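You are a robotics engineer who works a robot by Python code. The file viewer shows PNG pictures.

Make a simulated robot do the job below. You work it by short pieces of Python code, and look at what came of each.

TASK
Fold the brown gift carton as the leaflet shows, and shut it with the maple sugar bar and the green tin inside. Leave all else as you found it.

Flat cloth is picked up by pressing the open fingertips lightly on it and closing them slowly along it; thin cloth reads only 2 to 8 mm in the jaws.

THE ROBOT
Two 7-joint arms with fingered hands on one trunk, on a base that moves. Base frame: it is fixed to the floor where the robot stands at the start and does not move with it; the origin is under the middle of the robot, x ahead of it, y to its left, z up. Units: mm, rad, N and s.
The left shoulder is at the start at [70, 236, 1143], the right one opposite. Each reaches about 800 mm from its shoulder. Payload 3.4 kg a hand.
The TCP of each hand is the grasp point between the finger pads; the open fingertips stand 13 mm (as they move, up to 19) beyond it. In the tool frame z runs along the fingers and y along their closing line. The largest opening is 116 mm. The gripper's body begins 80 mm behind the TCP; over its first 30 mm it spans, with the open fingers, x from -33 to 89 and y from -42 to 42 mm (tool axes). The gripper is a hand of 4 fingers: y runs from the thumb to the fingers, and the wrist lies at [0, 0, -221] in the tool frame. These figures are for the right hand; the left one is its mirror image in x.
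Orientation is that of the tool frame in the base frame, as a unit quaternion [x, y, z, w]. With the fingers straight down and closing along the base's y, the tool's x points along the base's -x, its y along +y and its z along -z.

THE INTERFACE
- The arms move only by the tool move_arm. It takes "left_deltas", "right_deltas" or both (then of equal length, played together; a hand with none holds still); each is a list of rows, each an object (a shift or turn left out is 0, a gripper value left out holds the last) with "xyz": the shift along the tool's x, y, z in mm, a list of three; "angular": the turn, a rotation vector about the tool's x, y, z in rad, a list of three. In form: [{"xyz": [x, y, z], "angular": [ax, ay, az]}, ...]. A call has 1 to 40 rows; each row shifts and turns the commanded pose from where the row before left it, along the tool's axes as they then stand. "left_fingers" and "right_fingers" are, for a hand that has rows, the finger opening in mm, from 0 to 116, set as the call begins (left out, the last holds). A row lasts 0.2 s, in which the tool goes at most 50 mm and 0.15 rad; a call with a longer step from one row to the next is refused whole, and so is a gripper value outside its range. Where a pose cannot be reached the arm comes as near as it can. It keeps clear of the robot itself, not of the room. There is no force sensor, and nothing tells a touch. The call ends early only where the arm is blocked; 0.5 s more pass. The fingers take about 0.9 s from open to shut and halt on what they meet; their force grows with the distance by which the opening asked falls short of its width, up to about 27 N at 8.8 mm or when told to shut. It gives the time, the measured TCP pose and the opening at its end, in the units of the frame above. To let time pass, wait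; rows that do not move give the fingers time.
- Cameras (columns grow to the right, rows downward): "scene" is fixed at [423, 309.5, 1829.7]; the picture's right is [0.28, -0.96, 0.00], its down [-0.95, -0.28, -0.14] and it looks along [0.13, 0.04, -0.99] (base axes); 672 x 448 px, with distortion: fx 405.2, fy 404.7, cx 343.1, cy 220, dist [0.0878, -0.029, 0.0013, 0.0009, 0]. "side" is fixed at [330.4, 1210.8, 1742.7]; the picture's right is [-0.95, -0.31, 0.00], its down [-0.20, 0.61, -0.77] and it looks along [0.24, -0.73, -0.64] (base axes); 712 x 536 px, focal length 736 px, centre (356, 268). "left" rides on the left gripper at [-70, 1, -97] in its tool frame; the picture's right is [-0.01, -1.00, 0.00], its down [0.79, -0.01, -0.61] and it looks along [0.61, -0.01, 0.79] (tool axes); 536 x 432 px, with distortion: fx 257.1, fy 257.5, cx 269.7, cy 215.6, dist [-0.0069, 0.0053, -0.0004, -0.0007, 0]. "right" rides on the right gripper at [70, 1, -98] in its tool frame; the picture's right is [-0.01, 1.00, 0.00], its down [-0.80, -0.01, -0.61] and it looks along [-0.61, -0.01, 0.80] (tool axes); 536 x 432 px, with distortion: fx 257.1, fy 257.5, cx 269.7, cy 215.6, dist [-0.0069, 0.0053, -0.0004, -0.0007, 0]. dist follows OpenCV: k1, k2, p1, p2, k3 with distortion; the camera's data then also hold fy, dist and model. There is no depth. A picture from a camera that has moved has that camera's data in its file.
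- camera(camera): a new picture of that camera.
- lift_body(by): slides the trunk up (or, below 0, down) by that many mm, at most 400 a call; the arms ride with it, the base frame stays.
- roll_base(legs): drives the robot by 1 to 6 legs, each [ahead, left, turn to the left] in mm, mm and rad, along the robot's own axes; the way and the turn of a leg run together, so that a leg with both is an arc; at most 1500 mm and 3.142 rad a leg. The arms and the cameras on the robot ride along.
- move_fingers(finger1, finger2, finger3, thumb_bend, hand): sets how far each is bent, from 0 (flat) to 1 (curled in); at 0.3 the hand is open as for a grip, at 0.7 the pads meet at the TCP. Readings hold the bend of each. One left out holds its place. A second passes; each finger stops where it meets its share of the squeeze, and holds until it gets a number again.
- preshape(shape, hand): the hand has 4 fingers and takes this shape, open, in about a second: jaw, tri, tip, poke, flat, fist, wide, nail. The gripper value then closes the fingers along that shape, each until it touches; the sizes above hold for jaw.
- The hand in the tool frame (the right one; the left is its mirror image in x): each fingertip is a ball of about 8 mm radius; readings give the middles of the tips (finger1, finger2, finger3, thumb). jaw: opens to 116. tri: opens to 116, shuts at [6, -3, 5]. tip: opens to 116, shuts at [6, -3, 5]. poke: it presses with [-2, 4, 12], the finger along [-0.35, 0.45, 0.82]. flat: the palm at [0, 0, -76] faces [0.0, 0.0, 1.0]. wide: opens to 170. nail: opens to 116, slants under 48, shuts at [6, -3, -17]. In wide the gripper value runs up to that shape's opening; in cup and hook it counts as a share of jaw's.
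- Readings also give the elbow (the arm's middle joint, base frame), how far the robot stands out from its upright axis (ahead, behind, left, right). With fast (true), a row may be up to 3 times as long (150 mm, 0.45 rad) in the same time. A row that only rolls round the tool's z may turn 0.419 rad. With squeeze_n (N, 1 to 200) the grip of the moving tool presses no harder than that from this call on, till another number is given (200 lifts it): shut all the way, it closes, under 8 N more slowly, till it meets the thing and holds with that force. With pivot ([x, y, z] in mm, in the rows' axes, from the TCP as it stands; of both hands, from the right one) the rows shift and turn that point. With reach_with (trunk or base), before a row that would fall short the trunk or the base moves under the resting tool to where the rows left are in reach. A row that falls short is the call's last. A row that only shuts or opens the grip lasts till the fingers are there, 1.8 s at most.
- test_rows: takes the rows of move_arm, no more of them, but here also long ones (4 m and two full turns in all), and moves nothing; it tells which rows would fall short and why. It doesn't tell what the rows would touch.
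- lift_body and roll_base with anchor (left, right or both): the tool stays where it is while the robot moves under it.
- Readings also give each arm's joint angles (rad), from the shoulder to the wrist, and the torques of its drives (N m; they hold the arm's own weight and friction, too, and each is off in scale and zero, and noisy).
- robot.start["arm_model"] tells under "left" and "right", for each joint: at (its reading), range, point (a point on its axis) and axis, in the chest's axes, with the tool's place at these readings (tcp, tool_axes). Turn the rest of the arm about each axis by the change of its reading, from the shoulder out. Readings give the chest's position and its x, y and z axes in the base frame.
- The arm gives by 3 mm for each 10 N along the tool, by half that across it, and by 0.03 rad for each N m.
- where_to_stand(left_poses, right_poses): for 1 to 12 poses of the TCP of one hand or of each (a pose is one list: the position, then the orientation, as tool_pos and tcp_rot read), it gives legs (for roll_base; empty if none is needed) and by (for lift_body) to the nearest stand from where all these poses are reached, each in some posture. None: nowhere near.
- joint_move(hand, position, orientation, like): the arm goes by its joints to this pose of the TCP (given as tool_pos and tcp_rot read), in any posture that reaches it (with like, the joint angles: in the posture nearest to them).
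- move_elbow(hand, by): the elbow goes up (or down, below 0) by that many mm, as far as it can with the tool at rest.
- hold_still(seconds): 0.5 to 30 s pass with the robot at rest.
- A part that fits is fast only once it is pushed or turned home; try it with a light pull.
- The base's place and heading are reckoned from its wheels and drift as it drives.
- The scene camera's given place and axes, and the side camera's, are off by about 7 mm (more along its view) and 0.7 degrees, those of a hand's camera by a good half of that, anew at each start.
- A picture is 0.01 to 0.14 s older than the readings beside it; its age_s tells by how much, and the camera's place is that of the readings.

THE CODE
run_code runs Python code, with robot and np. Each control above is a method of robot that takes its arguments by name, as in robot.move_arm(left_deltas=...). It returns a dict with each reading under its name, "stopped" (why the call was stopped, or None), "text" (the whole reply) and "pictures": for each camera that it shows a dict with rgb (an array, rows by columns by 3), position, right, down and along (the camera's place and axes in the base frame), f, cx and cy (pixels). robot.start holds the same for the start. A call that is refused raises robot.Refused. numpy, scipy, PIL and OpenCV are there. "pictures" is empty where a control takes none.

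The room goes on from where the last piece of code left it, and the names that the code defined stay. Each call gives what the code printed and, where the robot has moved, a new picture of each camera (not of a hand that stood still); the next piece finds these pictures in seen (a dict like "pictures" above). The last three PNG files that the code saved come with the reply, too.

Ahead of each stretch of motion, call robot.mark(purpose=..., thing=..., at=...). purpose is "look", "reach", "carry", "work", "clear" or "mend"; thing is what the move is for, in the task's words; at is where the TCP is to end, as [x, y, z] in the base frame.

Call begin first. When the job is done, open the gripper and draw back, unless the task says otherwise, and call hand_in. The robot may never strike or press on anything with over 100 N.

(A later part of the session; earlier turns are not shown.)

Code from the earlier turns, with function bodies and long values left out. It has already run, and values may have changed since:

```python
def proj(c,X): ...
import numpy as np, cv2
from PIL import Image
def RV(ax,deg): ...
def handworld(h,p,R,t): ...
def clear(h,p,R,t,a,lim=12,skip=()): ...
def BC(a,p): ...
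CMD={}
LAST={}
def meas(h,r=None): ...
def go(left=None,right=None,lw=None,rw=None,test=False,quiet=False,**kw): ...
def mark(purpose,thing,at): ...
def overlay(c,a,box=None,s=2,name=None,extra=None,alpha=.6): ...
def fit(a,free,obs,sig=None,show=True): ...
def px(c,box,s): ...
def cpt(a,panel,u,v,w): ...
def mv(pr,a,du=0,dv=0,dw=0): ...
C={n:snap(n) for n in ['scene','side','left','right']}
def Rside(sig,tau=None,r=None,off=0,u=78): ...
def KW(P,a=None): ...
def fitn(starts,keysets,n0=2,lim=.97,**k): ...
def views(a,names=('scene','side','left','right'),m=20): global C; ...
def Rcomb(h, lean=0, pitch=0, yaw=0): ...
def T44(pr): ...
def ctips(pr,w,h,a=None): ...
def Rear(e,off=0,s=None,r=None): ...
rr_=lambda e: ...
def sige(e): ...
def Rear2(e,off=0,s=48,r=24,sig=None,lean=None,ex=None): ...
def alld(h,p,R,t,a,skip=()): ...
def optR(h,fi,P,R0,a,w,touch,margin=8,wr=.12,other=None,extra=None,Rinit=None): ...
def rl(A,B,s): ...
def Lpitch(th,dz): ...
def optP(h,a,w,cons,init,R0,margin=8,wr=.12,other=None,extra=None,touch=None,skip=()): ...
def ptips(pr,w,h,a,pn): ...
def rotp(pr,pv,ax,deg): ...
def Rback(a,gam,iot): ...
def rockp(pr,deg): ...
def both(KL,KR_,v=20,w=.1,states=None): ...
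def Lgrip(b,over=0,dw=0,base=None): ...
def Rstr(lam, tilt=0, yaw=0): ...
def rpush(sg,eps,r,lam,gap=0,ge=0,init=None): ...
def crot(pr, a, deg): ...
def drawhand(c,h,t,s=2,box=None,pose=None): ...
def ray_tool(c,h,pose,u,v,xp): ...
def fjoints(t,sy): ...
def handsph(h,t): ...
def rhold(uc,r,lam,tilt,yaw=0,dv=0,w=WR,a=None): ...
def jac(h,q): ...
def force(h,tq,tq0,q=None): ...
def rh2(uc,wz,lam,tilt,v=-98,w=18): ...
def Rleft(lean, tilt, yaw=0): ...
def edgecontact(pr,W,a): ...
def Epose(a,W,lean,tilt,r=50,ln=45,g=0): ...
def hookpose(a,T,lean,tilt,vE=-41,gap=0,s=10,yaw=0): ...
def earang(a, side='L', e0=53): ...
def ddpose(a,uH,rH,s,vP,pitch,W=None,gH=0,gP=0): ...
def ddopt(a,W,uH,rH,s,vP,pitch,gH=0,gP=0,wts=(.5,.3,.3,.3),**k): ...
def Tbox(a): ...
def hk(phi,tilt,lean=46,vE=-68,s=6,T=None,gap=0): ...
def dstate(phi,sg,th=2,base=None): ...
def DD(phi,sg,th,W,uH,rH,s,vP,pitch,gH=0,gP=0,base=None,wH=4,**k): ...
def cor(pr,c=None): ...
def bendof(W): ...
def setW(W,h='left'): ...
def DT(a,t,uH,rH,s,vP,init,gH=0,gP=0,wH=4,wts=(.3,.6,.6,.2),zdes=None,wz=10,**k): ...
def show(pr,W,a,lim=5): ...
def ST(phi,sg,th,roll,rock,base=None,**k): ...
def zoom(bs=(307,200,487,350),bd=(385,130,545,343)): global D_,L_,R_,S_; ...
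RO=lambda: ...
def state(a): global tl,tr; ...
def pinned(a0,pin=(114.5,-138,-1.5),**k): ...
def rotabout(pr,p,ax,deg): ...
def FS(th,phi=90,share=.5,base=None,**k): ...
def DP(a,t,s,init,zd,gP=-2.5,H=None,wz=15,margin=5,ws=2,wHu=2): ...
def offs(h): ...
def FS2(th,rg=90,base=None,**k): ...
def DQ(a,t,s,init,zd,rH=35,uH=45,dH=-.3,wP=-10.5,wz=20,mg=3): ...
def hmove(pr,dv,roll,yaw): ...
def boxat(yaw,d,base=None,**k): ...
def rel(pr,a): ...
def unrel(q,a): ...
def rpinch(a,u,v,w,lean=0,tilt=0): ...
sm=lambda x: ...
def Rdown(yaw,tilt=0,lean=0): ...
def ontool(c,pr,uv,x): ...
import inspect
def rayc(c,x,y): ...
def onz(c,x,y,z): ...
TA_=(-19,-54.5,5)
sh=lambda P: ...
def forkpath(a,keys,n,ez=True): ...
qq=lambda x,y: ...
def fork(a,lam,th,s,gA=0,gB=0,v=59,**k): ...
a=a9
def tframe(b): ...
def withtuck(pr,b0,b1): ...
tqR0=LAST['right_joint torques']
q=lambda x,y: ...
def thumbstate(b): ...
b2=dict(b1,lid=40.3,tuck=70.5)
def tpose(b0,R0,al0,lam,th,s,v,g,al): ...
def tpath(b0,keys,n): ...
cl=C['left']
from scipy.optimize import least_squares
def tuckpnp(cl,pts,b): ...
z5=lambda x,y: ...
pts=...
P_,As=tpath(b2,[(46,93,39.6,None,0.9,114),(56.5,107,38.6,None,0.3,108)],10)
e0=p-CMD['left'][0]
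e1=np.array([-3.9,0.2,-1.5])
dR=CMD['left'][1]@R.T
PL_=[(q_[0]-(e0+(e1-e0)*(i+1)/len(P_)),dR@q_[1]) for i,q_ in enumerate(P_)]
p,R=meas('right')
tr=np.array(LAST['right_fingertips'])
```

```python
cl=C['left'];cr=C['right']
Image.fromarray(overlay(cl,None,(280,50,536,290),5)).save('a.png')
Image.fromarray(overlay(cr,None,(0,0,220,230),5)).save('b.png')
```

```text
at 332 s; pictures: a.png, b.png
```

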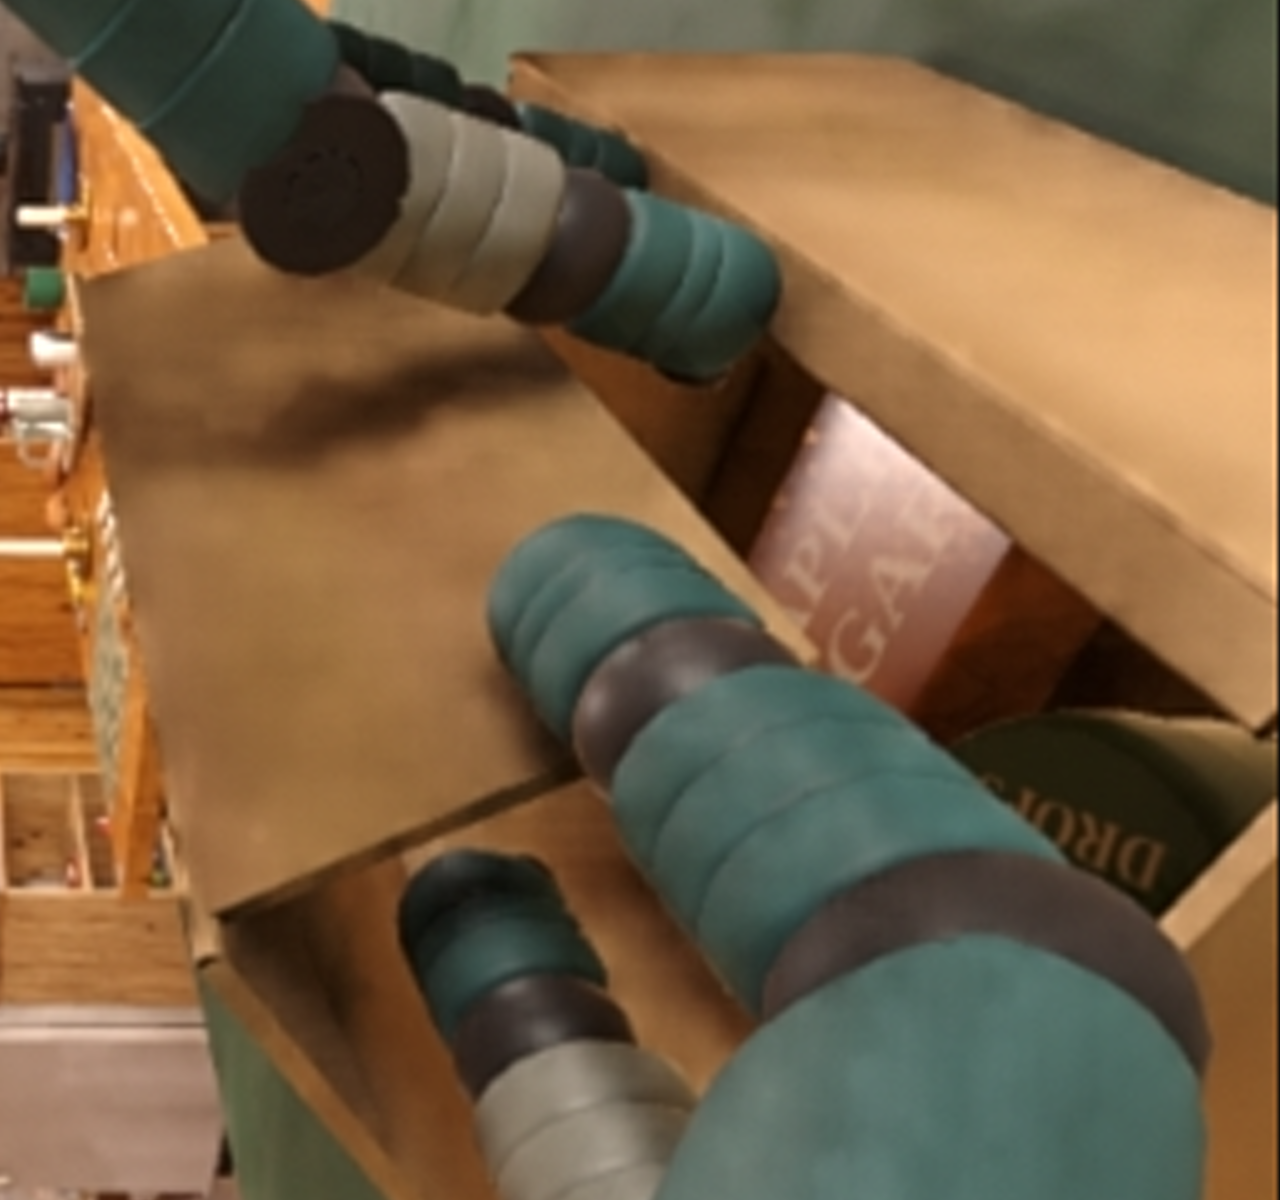

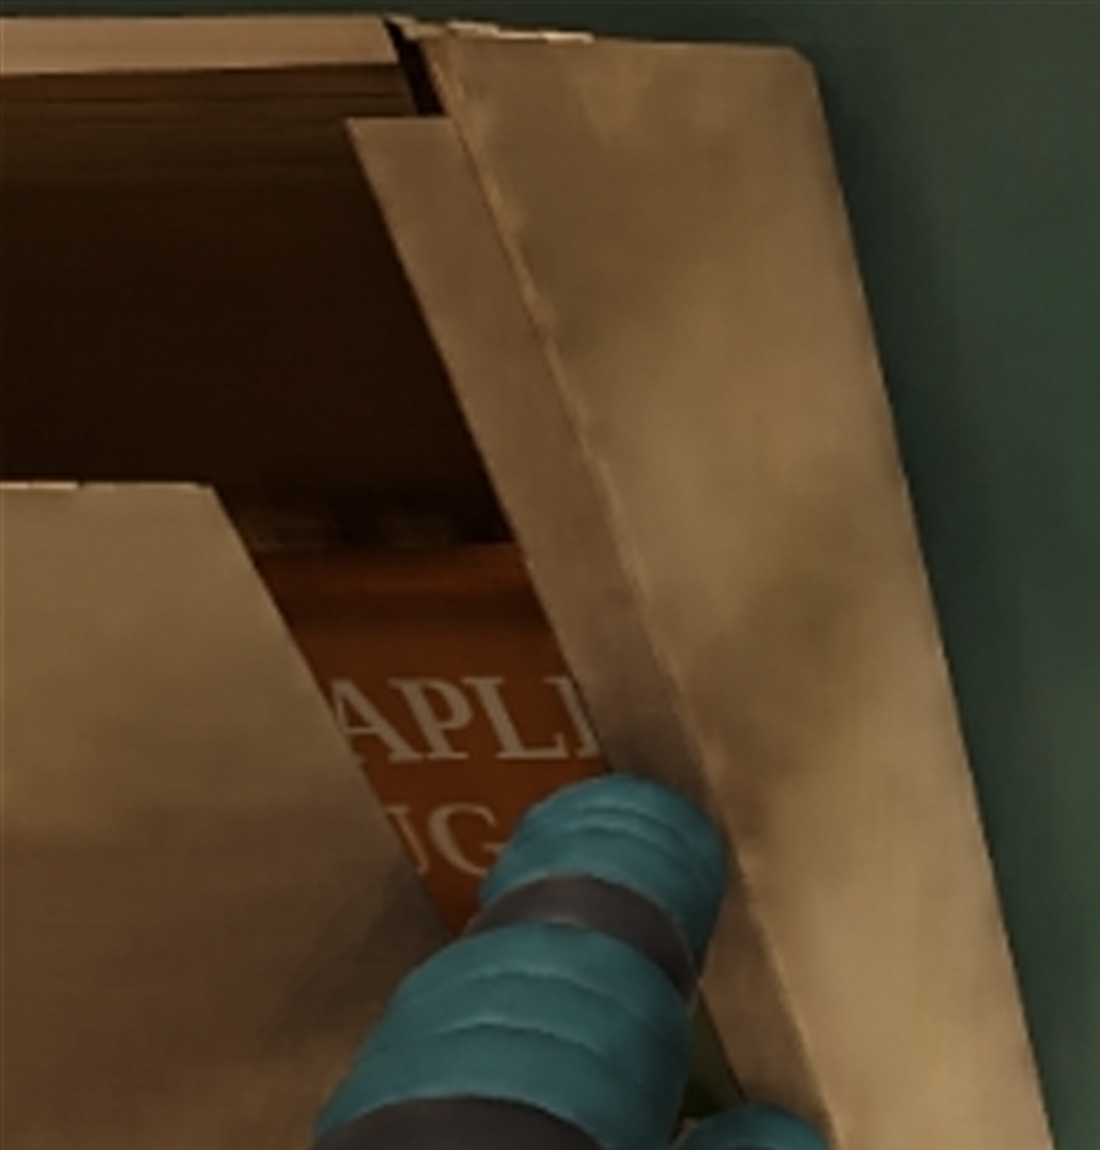

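```python
Bx=Tbox(a)[:3,:3]
def sec(c,x,y):
    o,v=rayc(c,x,y);return BC(a,o),Bx.T@v
def cross(pl,pr):
    out=[]
    for l in pl:
        for r_ in pr:
            o1,v1=sec(cl,*l);o2,v2=sec(cr,*r_);t=np.linalg.solve(np.c_[v1[[0,2]],-v2[[0,2]]],(o2-o1)[[0,2]]);out.append(np.r_[(o1+t[0]*v1),(o2+t[1]*v2)[1]].round(1).tolist())
    return out
l5=lambda x,y:(280+x/5,50+y/5);r5=lambda x,y:(x/5,y/5)
print('tuck tip',cross([l5(530,328),l5(815,660)],[r5(213,488),r5(450,935)]))
print('ridge inner',cross([l5(770,335),l5(1258,730)],[r5(345,120),r5(607,765)]))
print('ridge outer',cross([l5(800,262),l5(1275,600)],[r5(447,118),r5(825,1110)]))
for nm,xy in [('nail',l5(690,382)),('tip end',l5(781,290)),('dip',l5(540,325))]:
    o,v=sec(cl,*xy);print(nm,(o+v*(7-o[1])/v[1]).round(1))
Lq=px(cl,(280,50),5);Rq=px(cr,(0,0),5)
obs=[Lq(('tuck',318,77,-3),218,915),Lq(('tuck',318,-77,-3),88,283),Lq(('inner',-71,81.5,-3),1258,730),Rq(('tuck',372,-66,-3),213,488),Lq(('front',-65,-88.5,-3),513,54)]
b3=fit(As[-1],['lid','tuck'],obs);print(cpt(b3,'tuck',372,0,-3),thumbstate(b3))
```

```text
tuck tip [[11.5, -2.6, 83.4, -65.6], [10.5, 0.1, 84.6, -32.1], [12.5, 67.0, 82.2, -65.3], [11.4, 68.5, 83.5, -31.4]]
ridge inner [[5.1, 15.3, 64.9, -84.2], [5.2, 15.2, 64.8, -37.8], [2.5, 89.2, 68.8, -84.3], [2.5, 89.1, 68.8, -39.5]]
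ridge outer [[-5.0, 22.8, 69.9, -84.3], [4.6, -6.9, 50.9, 13.9], [-4.4, 84.4, 68.9, -84.3], [5.5, 68.2, 49.5, 15.1]]
nail [14.   7.  66.6]
tip end [ 3.2  7.  60.6]
dip [ 7.5  7.  86.6]
{'lid': '56.1+-0.3', 'tuck': '104.6+-2.9'} cam shifts [ 2.4  0.7 -3.8  0.   0.2  0. ]
[(('tuck', 318, 77, -3), [0.0, -0.3]), (('tuck', 318, -77, -3), [-0.4, -0.1]), (('inner', -71, 81.5, -3), [-0.2, 0.6]), (('tuck', 372, -66, -3), [-0.0, -0.0]), (('front', -65, -88.5, -3), [5.3, -2.2])]
[10.6  0.  84.3] (np.float64(39.39999999999998), np.float64(59.5), np.float64(-0.9000000000000004), np.float64(110.7332115674668))
at 332 s; pictures: none, as the robot has not moved
```

```python
tqL0=LAST['left_joint torques'];c0=CMD['left']
mark('work','tuck flap of the lid',mv(c0,a,3,0,-6)[0])
r=go(left=[mv(c0,a,1.2,0,-1.5),mv(c0,a,2.3,0,-3.5),mv(c0,a,2.8,0,-5.5)])
p,R=meas('right');tr=np.array(LAST['right_fingertips'])
print(force('left',LAST['left_joint torques'],tqL0),[BC(a,p+R@t).round(1).tolist() for t in tr[2:]],BC(a,meas('left')[0]+meas('left')[1]@np.array(TA_)))
b4=dict(b3,lid=58.8,tuck=110)
views(b4);cl=C['left'];cr=C['right']
Image.fromarray(overlay(cl,None,(280,50,536,290),5)).save('c.png')
Image.fromarray(overlay(cr,None,(0,0,220,230),5)).save('b.png')
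```

```text
t 333.2 stopped None
left [ 508.3  246.4 1013.4] err (array([-4.46,  0.29,  1.18]), array([ 0.2 ,  0.32, -0.09])) w 94.0 q [0.36, 0.517, -0.225, 1.592, 2.107, -1.407, -1.304] tq [10.61, 2.74, 3.36, 4.81, 0.35, 0.44, -0.1] 
   tips [[-19.0, 54.9, 5.2], [18.7, 55.2, 5.4], [18.9, -53.5, 4.2], [-19.1, -54.9, 4.4]] bend [0.38, 0.38, 0.38, 0.38] elbow [220.4, 514.7, 958.9]
right [405.5 180.6 935.7] err (array([-0.69,  1.77,  7.2 ]), array([-0.01, -1.7 , -0.29])) w 115.2 q [1.723, 0.223, -1.756, 1.854, -1.499, 1.382, 1.747] tq [7.52, -0.15, 1.97, -0.13, 0.45, -0.4, 0.0] 
   tips [[18.9, 66.4, 4.9], [-19.0, 65.5, 4.1], [-19.4, -66.3, 5.0], [19.0, -66.4, 5.3]] bend [0.3, 0.3, 0.3, 0.3] elbow [381.0, -121.5, 1208.9]
(array([ 1.4, -2.3, -0.2]), array([ -78.,  -74., -158.]), array([ 0.2, -0.5,  0.2, -0.3, -0. , -0. , -0. ])) [[3.6, 6.8, 71.3], [3.5, -31.6, 70.7]] [11.6 59.7 97.5]
scene (341, 176, 480, 308) 5.612
side (341, 174, 493, 330) 5.0
at 333 s; pictures: scene, left, side, a.png, c.png, b.png
```

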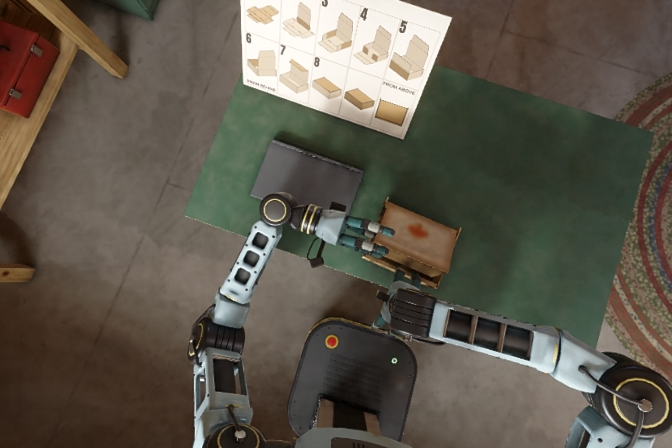

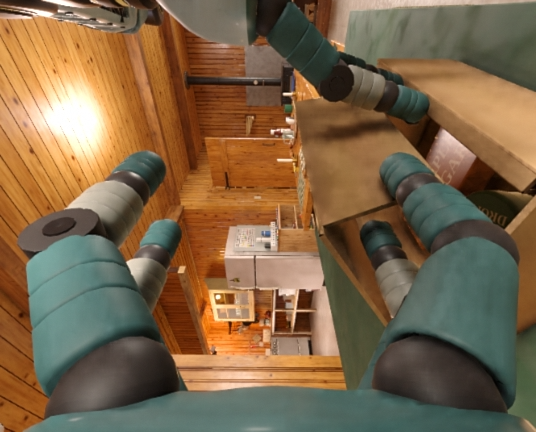

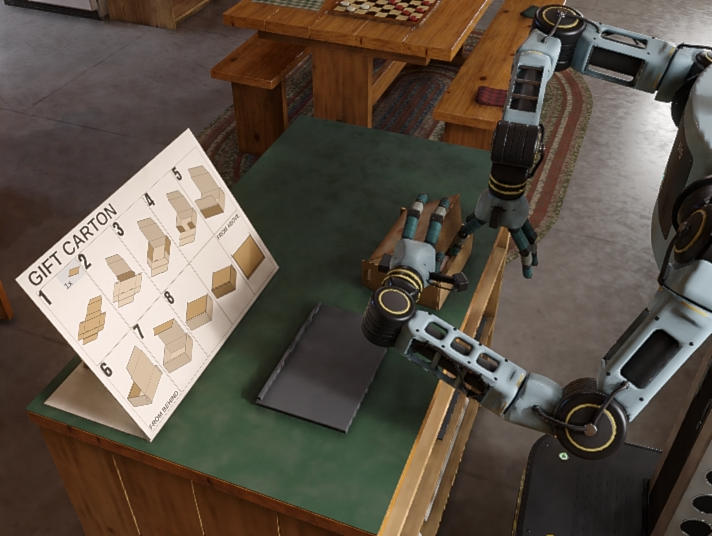

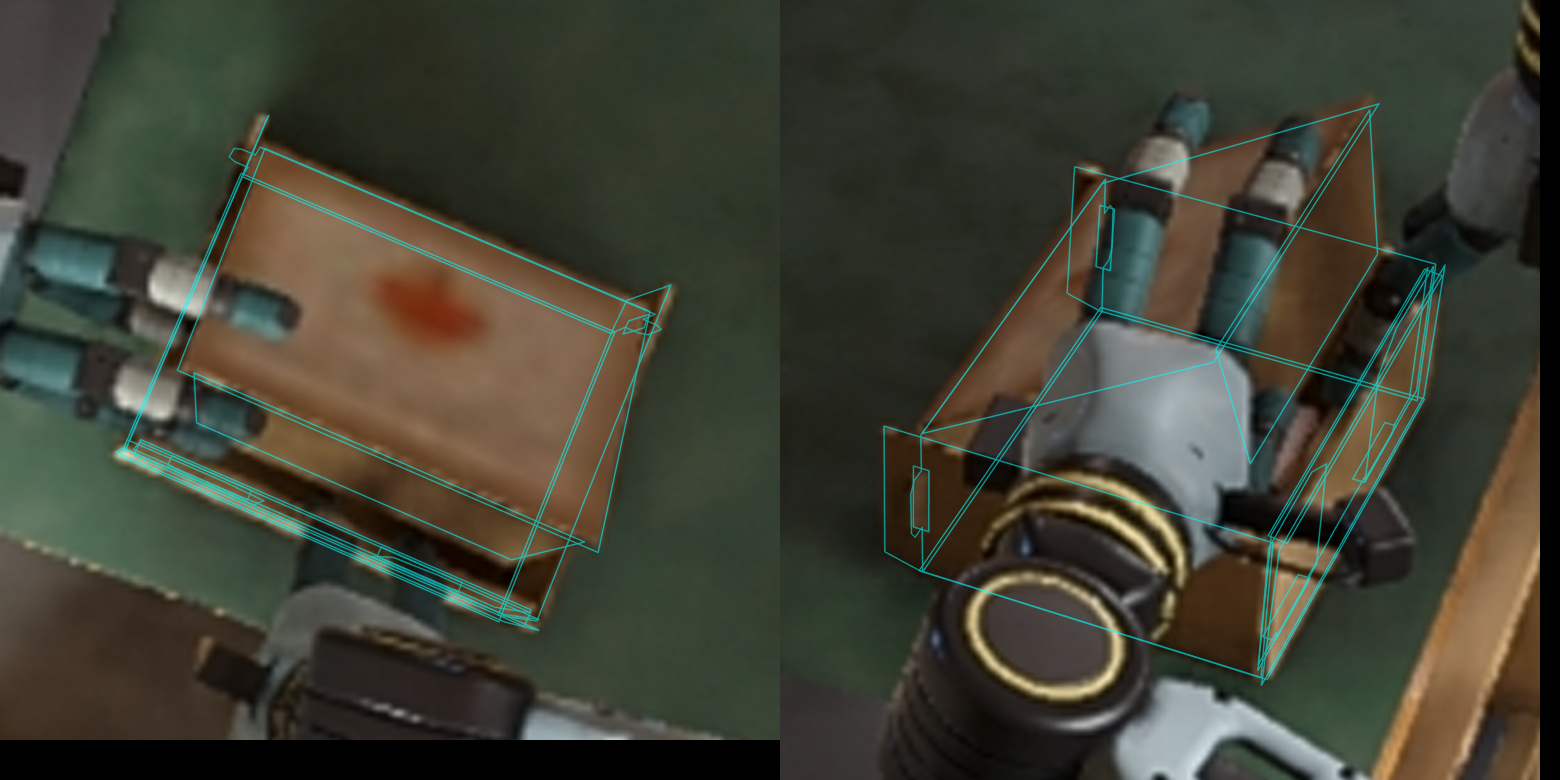

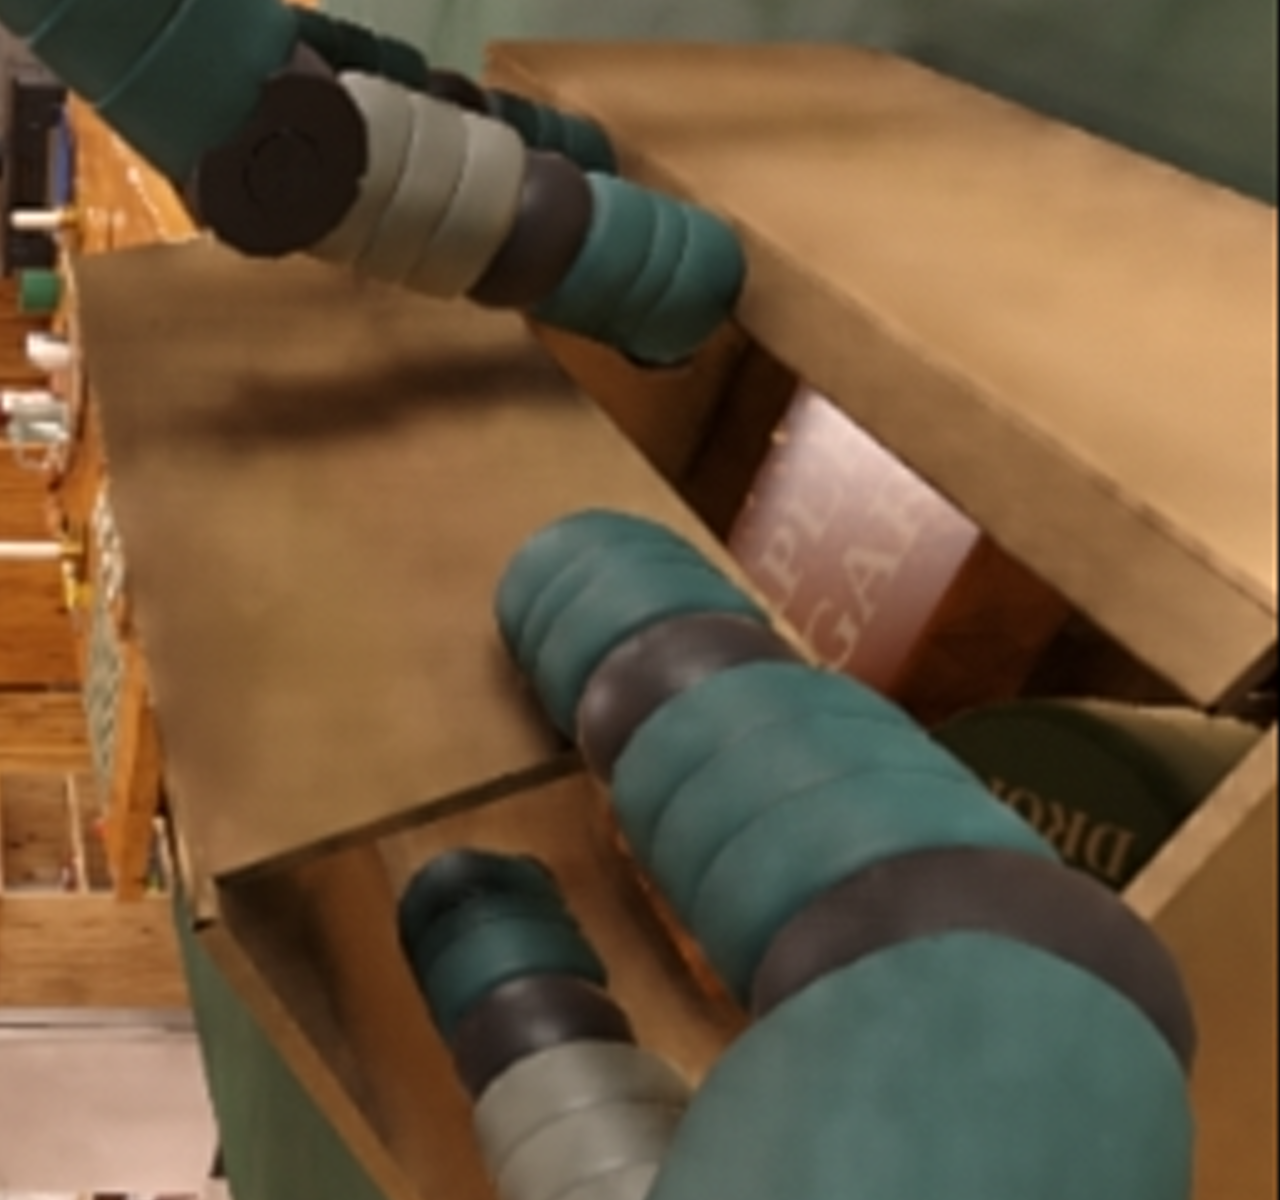

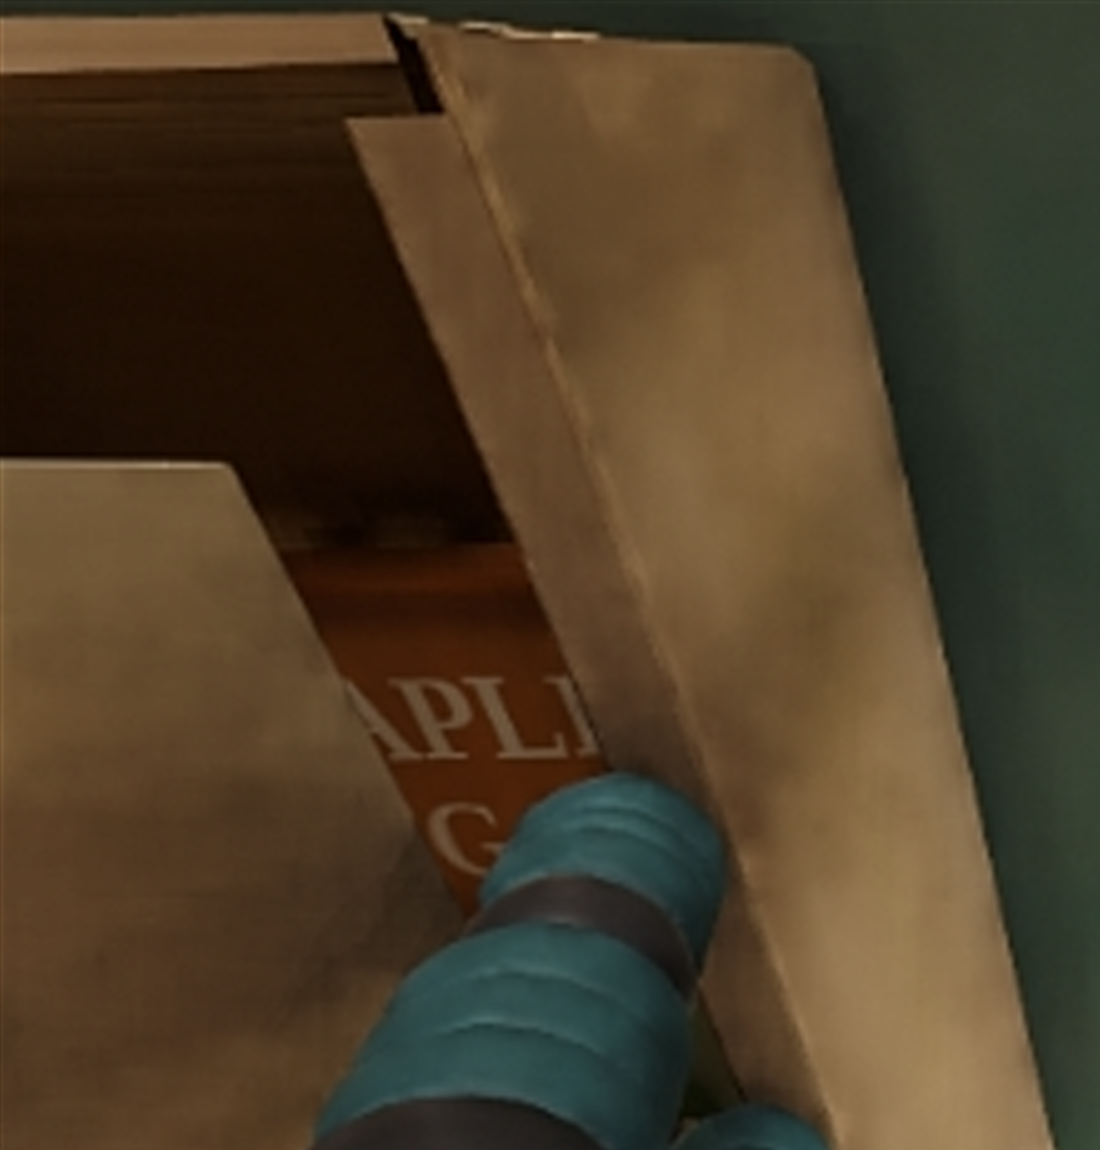

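```python
print('tuck tip',cross([l5(527,322),l5(815,662)],[r5(232,464),r5(465,918)]))
print('ridge inner',cross([l5(737,322),l5(1210,706)],[r5(345,120),r5(607,765)]))
for nm,xy in [('nail',l5(655,366)),('tip end',l5(746,275))]:
    o,v=sec(cl,*xy);print(nm,[(o+v*(vv-o[1])/v[1]).round(1).tolist() for vv in (4,7,10)])
# plane test: where does the nail's sight line pass, relative to the tuck's edge sight plane
Lq=px(cl,(280,50),5);Rq=px(cr,(0,0),5)
obs=[Lq(('tuck',318,77,-3),216,880),Lq(('tuck',318,-77,-3),80,262),Lq(('inner',-71,81.5,-3),1210,706),Rq(('tuck',372,-66,-3),232,464)]
b4=fit(b4,['lid','tuck'],obs);print(cpt(b4,'tuck',372,0,-3),thumbstate(b4))
```

```text
tuck tip [[24.8, -33.1, 65.7, -63.2], [21.2, -23.5, 70.0, -24.9], [42.7, 27.1, 45.1, -58.9], [37.4, 34.8, 51.5, -13.8]]
ridge inner [[15.8, -9.8, 49.2, -84.0], [15.7, -9.6, 49.3, -30.8], [11.1, 78.5, 56.0, -84.1], [11.1, 78.6, 56.1, -33.8]]
nail [[16.0, 4.0, 65.3], [14.8, 7.0, 67.0], [13.6, 10.0, 68.7]]
tip end [[5.3, 4.0, 58.9], [4.3, 7.0, 60.7], [3.3, 10.0, 62.6]]
{'lid': '57.8+-0.3', 'tuck': '107.7+-2.5'} cam shifts [ 3.5 -0.2 -4.1 -0.1 -0.1 -0.1]
[(('tuck', 318, 77, -3), [-0.2, -0.4]), (('tuck', 318, -77, -3), [-0.0, -0.5]), (('inner', -71, 81.5, -3), [0.1, 0.4]), (('tuck', 372, -66, -3), [-0.0, 0.0])]
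[12.8  0.  79.6] (np.float64(37.60000000000002), np.float64(59.7), np.float64(-1.9000000000000004), np.float64(105.65392279279469))
at 333 s; pictures: none, as the robot has not moved
```

```python
tqL1=LAST['left_joint torques'];c0=CMD['left']
r=go(left=[mv(c0,a,1.2,0,-1.5),mv(c0,a,2.0,0,-4.5),mv(c0,a,2.0,0,-8),mv(c0,a,1.5,0,-11)])
p,R=meas('right');tr=np.array(LAST['right_fingertips'])
print(force('left',LAST['left_joint torques'],tqL1),[BC(a,p+R@t).round(1).tolist() for t in tr[2:]],BC(a,meas('left')[0]+meas('left')[1]@np.array(TA_)))
b5=dict(b4,lid=62.8,tuck=111.5)
views(b5);cl=C['left'];cr=C['right']
Image.fromarray(overlay(cl,None,(280,50,536,290),5)).save('c.png')
Image.fromarray(overlay(cr,None,(0,0,220,230),5)).save('b.png')
```

```text
t 334.5 stopped None
left [ 509.8  245.  1000.2] err (array([-4.45, -0.92, -1.02]), array([0.2 , 0.16, 0.08])) w 92.9 q [0.353, 0.506, -0.23, 1.564, 2.1, -1.414, -1.335] tq [9.91, 2.98, 3.88, 5.44, 0.47, 0.37, -0.07] 
   tips [[-19.0, 54.9, 5.2], [18.7, 55.2, 5.4], [18.9, -53.5, 4.2], [-18.4, -55.6, 4.6]] bend [0.38, 0.38, 0.38, 0.38] elbow [221.9, 510.6, 955.3]
right [405.5 180.5 935.8] err (array([-0.69,  1.67,  7.3 ]), array([ 0.  , -1.54, -0.29])) w 115.2 q [1.723, 0.223, -1.756, 1.855, -1.499, 1.382, 1.747] tq [7.48, -0.15, 1.92, -0.09, 0.42, -0.32, 0.01] 
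   tips [[18.9, 66.4, 4.9], [-19.0, 65.5, 4.1], [-19.4, -66.3, 5.0], [19.0, -66.4, 5.3]] bend [0.3, 0.3, 0.3, 0.3] elbow [381.0, -121.5, 1208.9]
(array([-1.8,  0.8,  0.6]), array([ 30.,  25., 263.]), array([-0.6,  0. ,  0.3,  0.4, -0. ,  0. ,  0. ])) [[3.6, 6.7, 71.2], [3.5, -31.7, 70.6]] [13.4 58.5 84.3]
scene (341, 176, 480, 308) 5.612
side (341, 178, 493, 330) 5.132
at 334 s; pictures: scene, left, side, a.png, c.png, b.png
```

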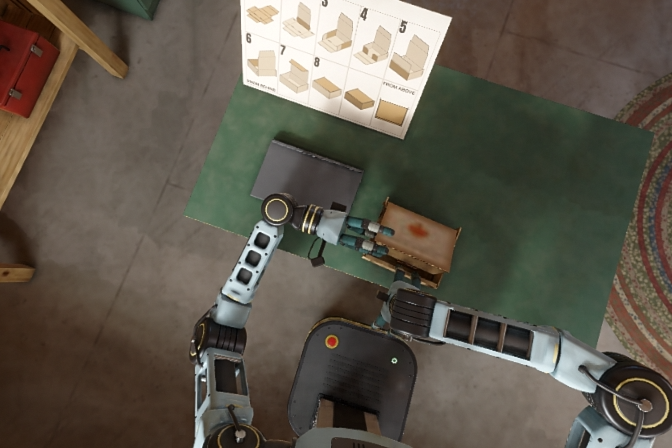

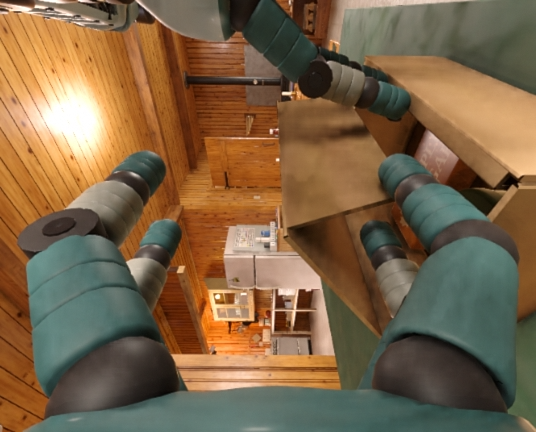

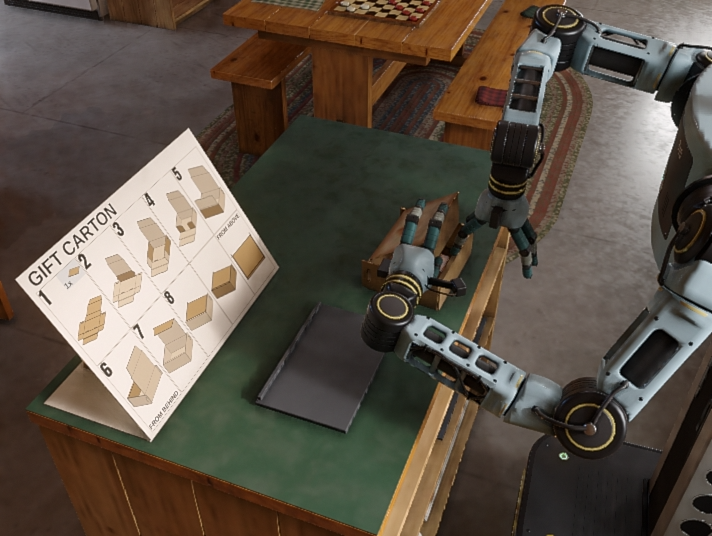

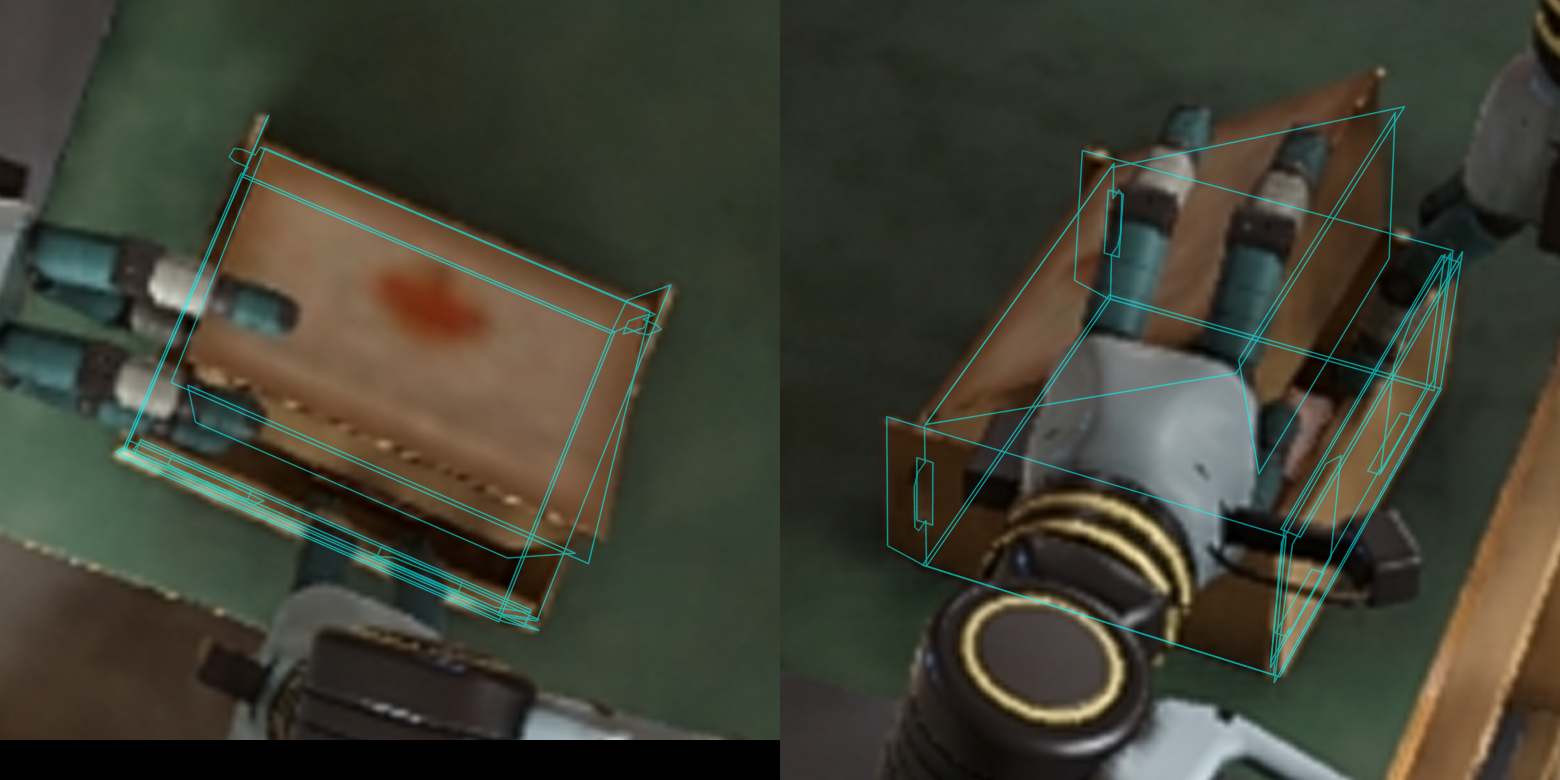

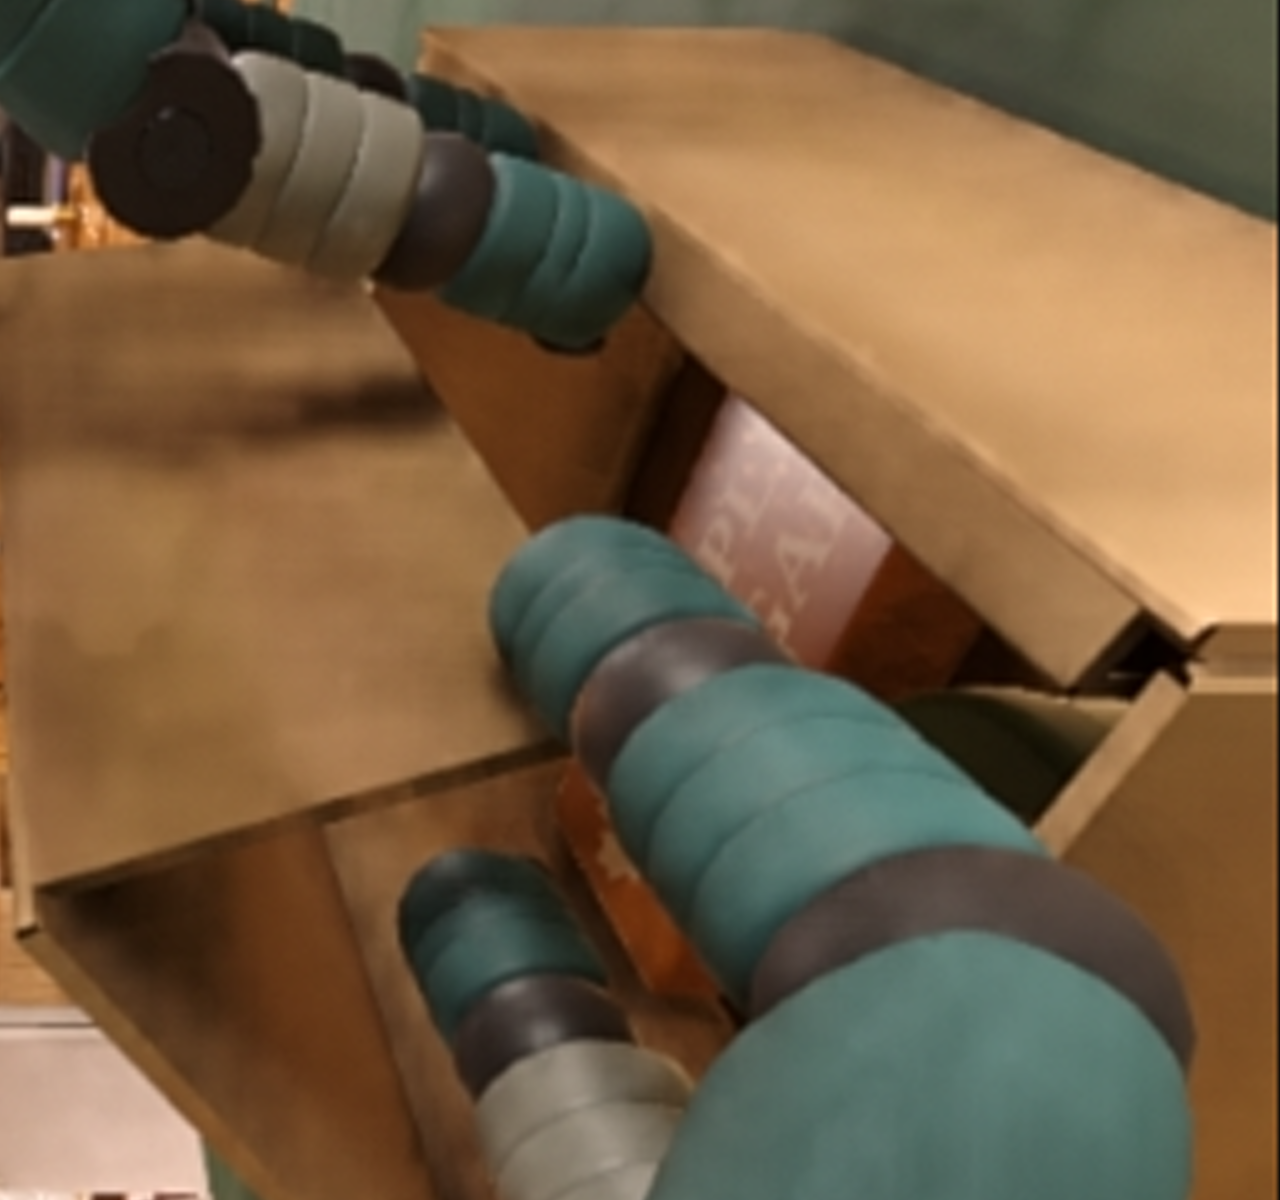

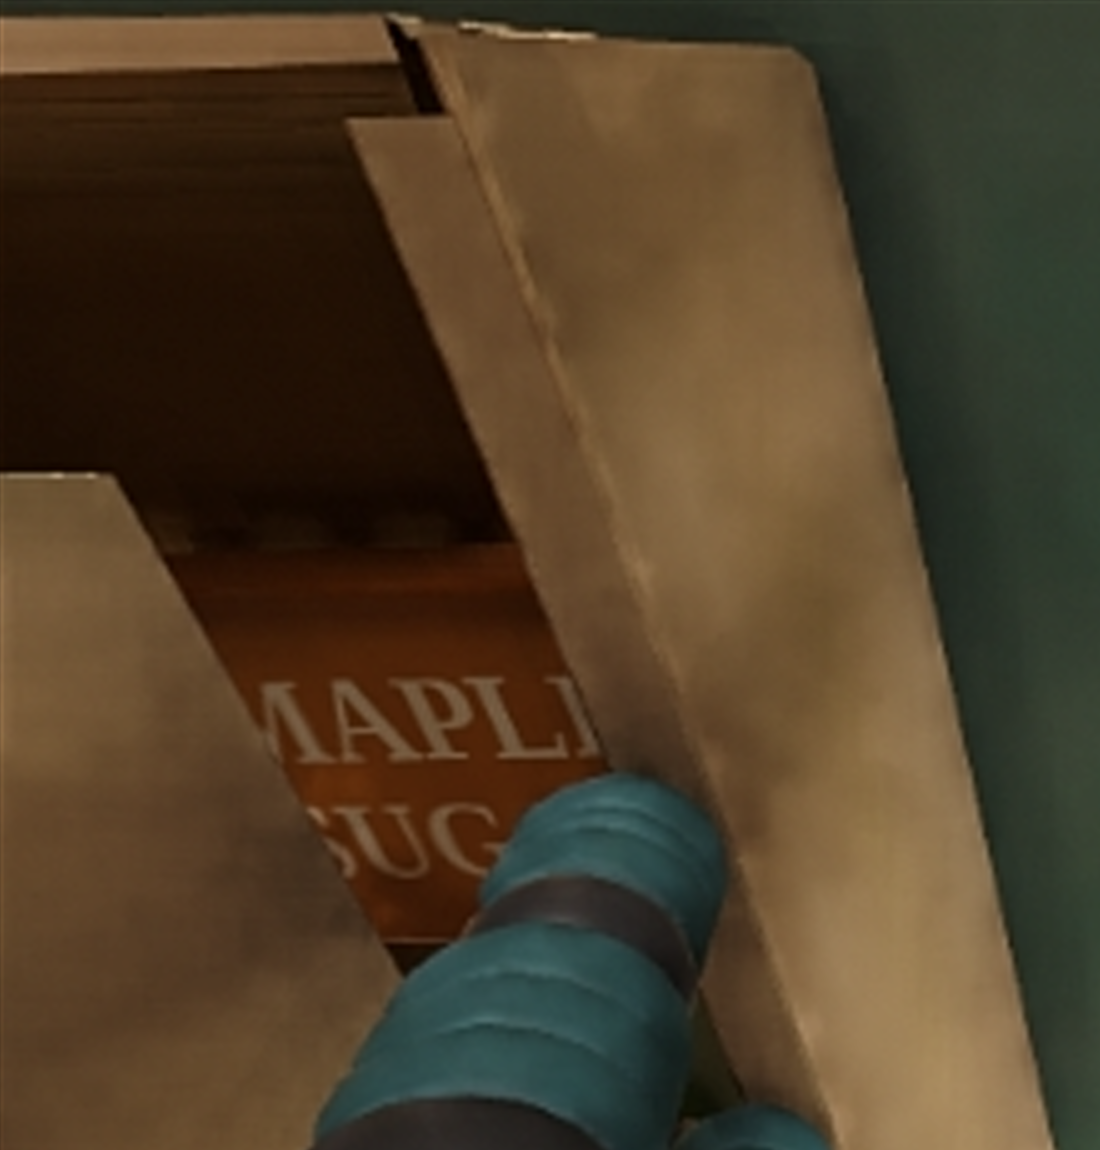

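```python
Lq=px(cl,(280,50),5);Rq=px(cr,(0,0),5)
obs=[Lq(('tuck',318,77,-3),37,890),Lq(('lid',317.5,83,-3),15,932),Lq(('inner',-71,81.5,-3),1068,690),Lq(('front',-65,88.5,-3),1215,625),Rq(('tuck',372,-66,-3),112,476),
 px(C['side'],(341-780/5.132,178),5.132)(('lid',317.5,-83,-1.5),1382,70),px(C['scene'],(341,176),5.612)(('lid',317.5,-83,-1.5),607,540)]
b5=fit(b5,['lid','tuck'],obs);print(cpt(b5,'tuck',372,0,-3),thumbstate(b5))
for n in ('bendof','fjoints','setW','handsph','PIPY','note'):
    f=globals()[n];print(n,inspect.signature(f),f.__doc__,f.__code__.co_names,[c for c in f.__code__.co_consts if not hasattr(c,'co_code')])
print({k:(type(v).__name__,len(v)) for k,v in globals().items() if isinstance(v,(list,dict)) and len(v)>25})
```

```text
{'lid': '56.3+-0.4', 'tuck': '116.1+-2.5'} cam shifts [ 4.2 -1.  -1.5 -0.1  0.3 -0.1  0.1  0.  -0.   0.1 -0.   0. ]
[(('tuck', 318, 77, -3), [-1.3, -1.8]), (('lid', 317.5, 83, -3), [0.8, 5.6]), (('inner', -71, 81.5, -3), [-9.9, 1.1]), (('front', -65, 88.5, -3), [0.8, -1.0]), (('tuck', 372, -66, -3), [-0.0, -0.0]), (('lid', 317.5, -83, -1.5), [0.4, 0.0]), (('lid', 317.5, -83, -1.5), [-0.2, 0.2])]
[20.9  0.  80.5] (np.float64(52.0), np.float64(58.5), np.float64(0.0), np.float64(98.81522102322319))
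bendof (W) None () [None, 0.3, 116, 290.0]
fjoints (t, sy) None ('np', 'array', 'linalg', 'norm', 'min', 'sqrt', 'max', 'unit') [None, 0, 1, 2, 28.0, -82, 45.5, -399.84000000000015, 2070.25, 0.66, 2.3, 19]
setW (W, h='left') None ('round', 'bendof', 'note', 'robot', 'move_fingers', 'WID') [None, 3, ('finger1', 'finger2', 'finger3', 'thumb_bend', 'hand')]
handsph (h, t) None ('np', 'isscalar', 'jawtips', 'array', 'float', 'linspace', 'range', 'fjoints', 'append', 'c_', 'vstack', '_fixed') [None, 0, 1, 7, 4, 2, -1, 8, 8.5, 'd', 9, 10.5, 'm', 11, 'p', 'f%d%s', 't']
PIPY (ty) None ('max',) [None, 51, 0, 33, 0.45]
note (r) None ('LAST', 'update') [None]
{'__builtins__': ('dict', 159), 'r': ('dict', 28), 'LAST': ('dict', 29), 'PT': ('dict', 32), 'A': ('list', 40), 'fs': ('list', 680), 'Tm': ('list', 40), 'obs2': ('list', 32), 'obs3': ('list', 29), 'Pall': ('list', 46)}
at 334 s; pictures: none, as the robot has not moved
```

```python
Lm=meas('left');Aw=Lm[0]+Lm[1]@np.array(TA_);vax=Tbox(a)[:3,1]
tl=np.array(LAST['left_fingertips'])
for dg in (0,8,14,17,20,23):
    pr=rotabout(Lm,Aw,vax,dg)
    Hs,nm=handworld('left',*pr,tl);Q=np.array([BC(a,h[:3]) for h in Hs[nm=='f3m']]);i=np.argmin(abs(Q[:,1]-86.5))
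    print(dg,'B',BC(a,pr[0]+pr[1]@np.array([19,-54.5,5])).round(1),'link at wall',Q[i].round(1),Hs[nm=='f3m'][i,3].round(1),clear('left',*pr,tl,b5,12))
print(cpt(b5,'sL',50,150,0),cpt(b5,'sL',50,150,-3))
# side wall top as the left camera sees it
for xy in [l5(1035,828),l5(1165,675)]:
    o,v=sec(cl,*xy);print((o+v*(86.5-o[1])/v[1]).round(1))
for xy in [l5(1058,858),l5(1187,688)]:
    o,v=sec(cl,*xy);print((o+v*(89.5-o[1])/v[1]).round(1))
```

```text
0 B [51.3 61.7 84.1] link at wall [49.2 84.7 82.8] 9.2 ['tuck:f4t 0.3(out)', 'sL:f4m 9.2(in)', 'ridge:f4m 10.9(out)', 'inner:f4m 10.9(out)']
8 B [50.9 61.7 78.9] link at wall [48.6 84.7 77.8] 9.2 ['tuck:f4t 0.4(out)', 'sL:f3m 4.7(out)', 'ridge:f4m 11.0(out)', 'inner:f4m 11.0(out)']
14 B [50.1 61.7 75. ] link at wall [47.7 84.7 74.2] 9.2 ['tuck:f4t 0.6(out)', 'sL:f3m 1.2(out)', 'ridge:f4m 11.0(out)', 'inner:f4m 11.0(out)']
17 B [49.6 61.7 73.1] link at wall [47.2 84.7 72.4] 9.2 ['tuck:f4t 0.6(out)', 'sL:f3m -0.5(out)', 'ridge:f4m 11.0(out)', 'inner:f4m 11.0(out)']
20 B [48.9 61.7 71.2] link at wall [46.5 84.7 70.7] 9.2 ['tuck:f4t 0.7(out)', 'sL:f3m -2.2(out)', 'ridge:f4m 11.1(out)', 'inner:f4m 11.1(out)']
23 B [48.2 61.7 69.3] link at wall [45.8 84.7 69. ] 9.2 ['tuck:f4t 0.7(out)', 'sL:f3m -3.8(out)', 'ridge:f4m 11.1(out)', 'inner:f4m 11.1(out)']
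[50. 87. 63.] [50.  90.  62.9]
[17.8 86.5 60. ]
[ 4.1 86.5 59.3]
[17.9 89.5 60.1]
[ 3.  89.5 60.7]
at 334 s; pictures: none, as the robot has not moved
```

```python
fl=offs('left');tqL1=LAST['left_joint torques']
P_=[mv(rotabout(Lm,Aw,vax,dg),a,0,0,0.7*min(1,dg/10)) for dg in (4.5,11,16.5,20,21.5)]
mark('mend','hold on the carton (left wall)',P_[-1][0])
r=go(left=[fl(p) for p in P_])
p,R=meas('left');tl=np.array(LAST['left_fingertips'])
print(force('left',LAST['left_joint torques'],tqL1),[BC(a,p+R@t).round(1).tolist() for t in tl[2:]],BC(a,p+R@np.array(TA_)))
views(b5);cl=C['left'];cr=C['right']
Image.fromarray(overlay(cl,None,(280,70,536,330),4.5)).save('c.png')
Image.fromarray(overlay(cr,None,(0,0,220,230),5)).save('b.png')
```

```text
t 336.1 stopped None
left [528.2 243.3 988.9] err (array([-4.53, -0.2 , -2.37]), array([ 0.18,  0.06, -0.22])) w 93.9 q [0.45, 0.527, -0.328, 1.452, 2.126, -1.41, -1.012] tq [10.33, 3.65, 3.72, 5.27, 0.48, 0.14, 0.02] 
   tips [[-19.0, 54.9, 5.2], [18.7, 55.2, 5.4], [18.9, -53.5, 4.2], [-18.7, -54.9, 4.6]] bend [0.38, 0.38, 0.39, 0.38] elbow [239.7, 516.4, 968.8]
right [405.3 180.5 935.9] err (array([-0.89,  1.67,  7.4 ]), array([ 0.16, -1.55, -0.29])) w 114.7 q [1.724, 0.225, -1.754, 1.857, -1.497, 1.382, 1.747] tq [7.37, 0.6, 1.73, -0.01, 0.34, -0.34, 0.04] 
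   tips [[18.9, 66.4, 4.9], [-19.0, 65.5, 4.1], [-19.2, -66.8, 4.9], [17.9, -66.1, 3.9]] bend [0.3, 0.3, 0.29, 0.31] elbow [383.2, -122.7, 1209.4]
(array([-0.4,  1.3,  0.4]), array([ 127.,   85., -111.]), array([ 0.4,  0.2, -0.3, -0.1,  0. , -0. ,  0. ])) [[48.7, 63.2, 70.6], [13.4, 59.8, 83.1]] [13.3 59.3 83.6]
scene (341, 176, 480, 308) 5.612
side (341, 172, 493, 330) 4.937
at 336 s; pictures: scene, left, side, a.png, c.png, b.png
```

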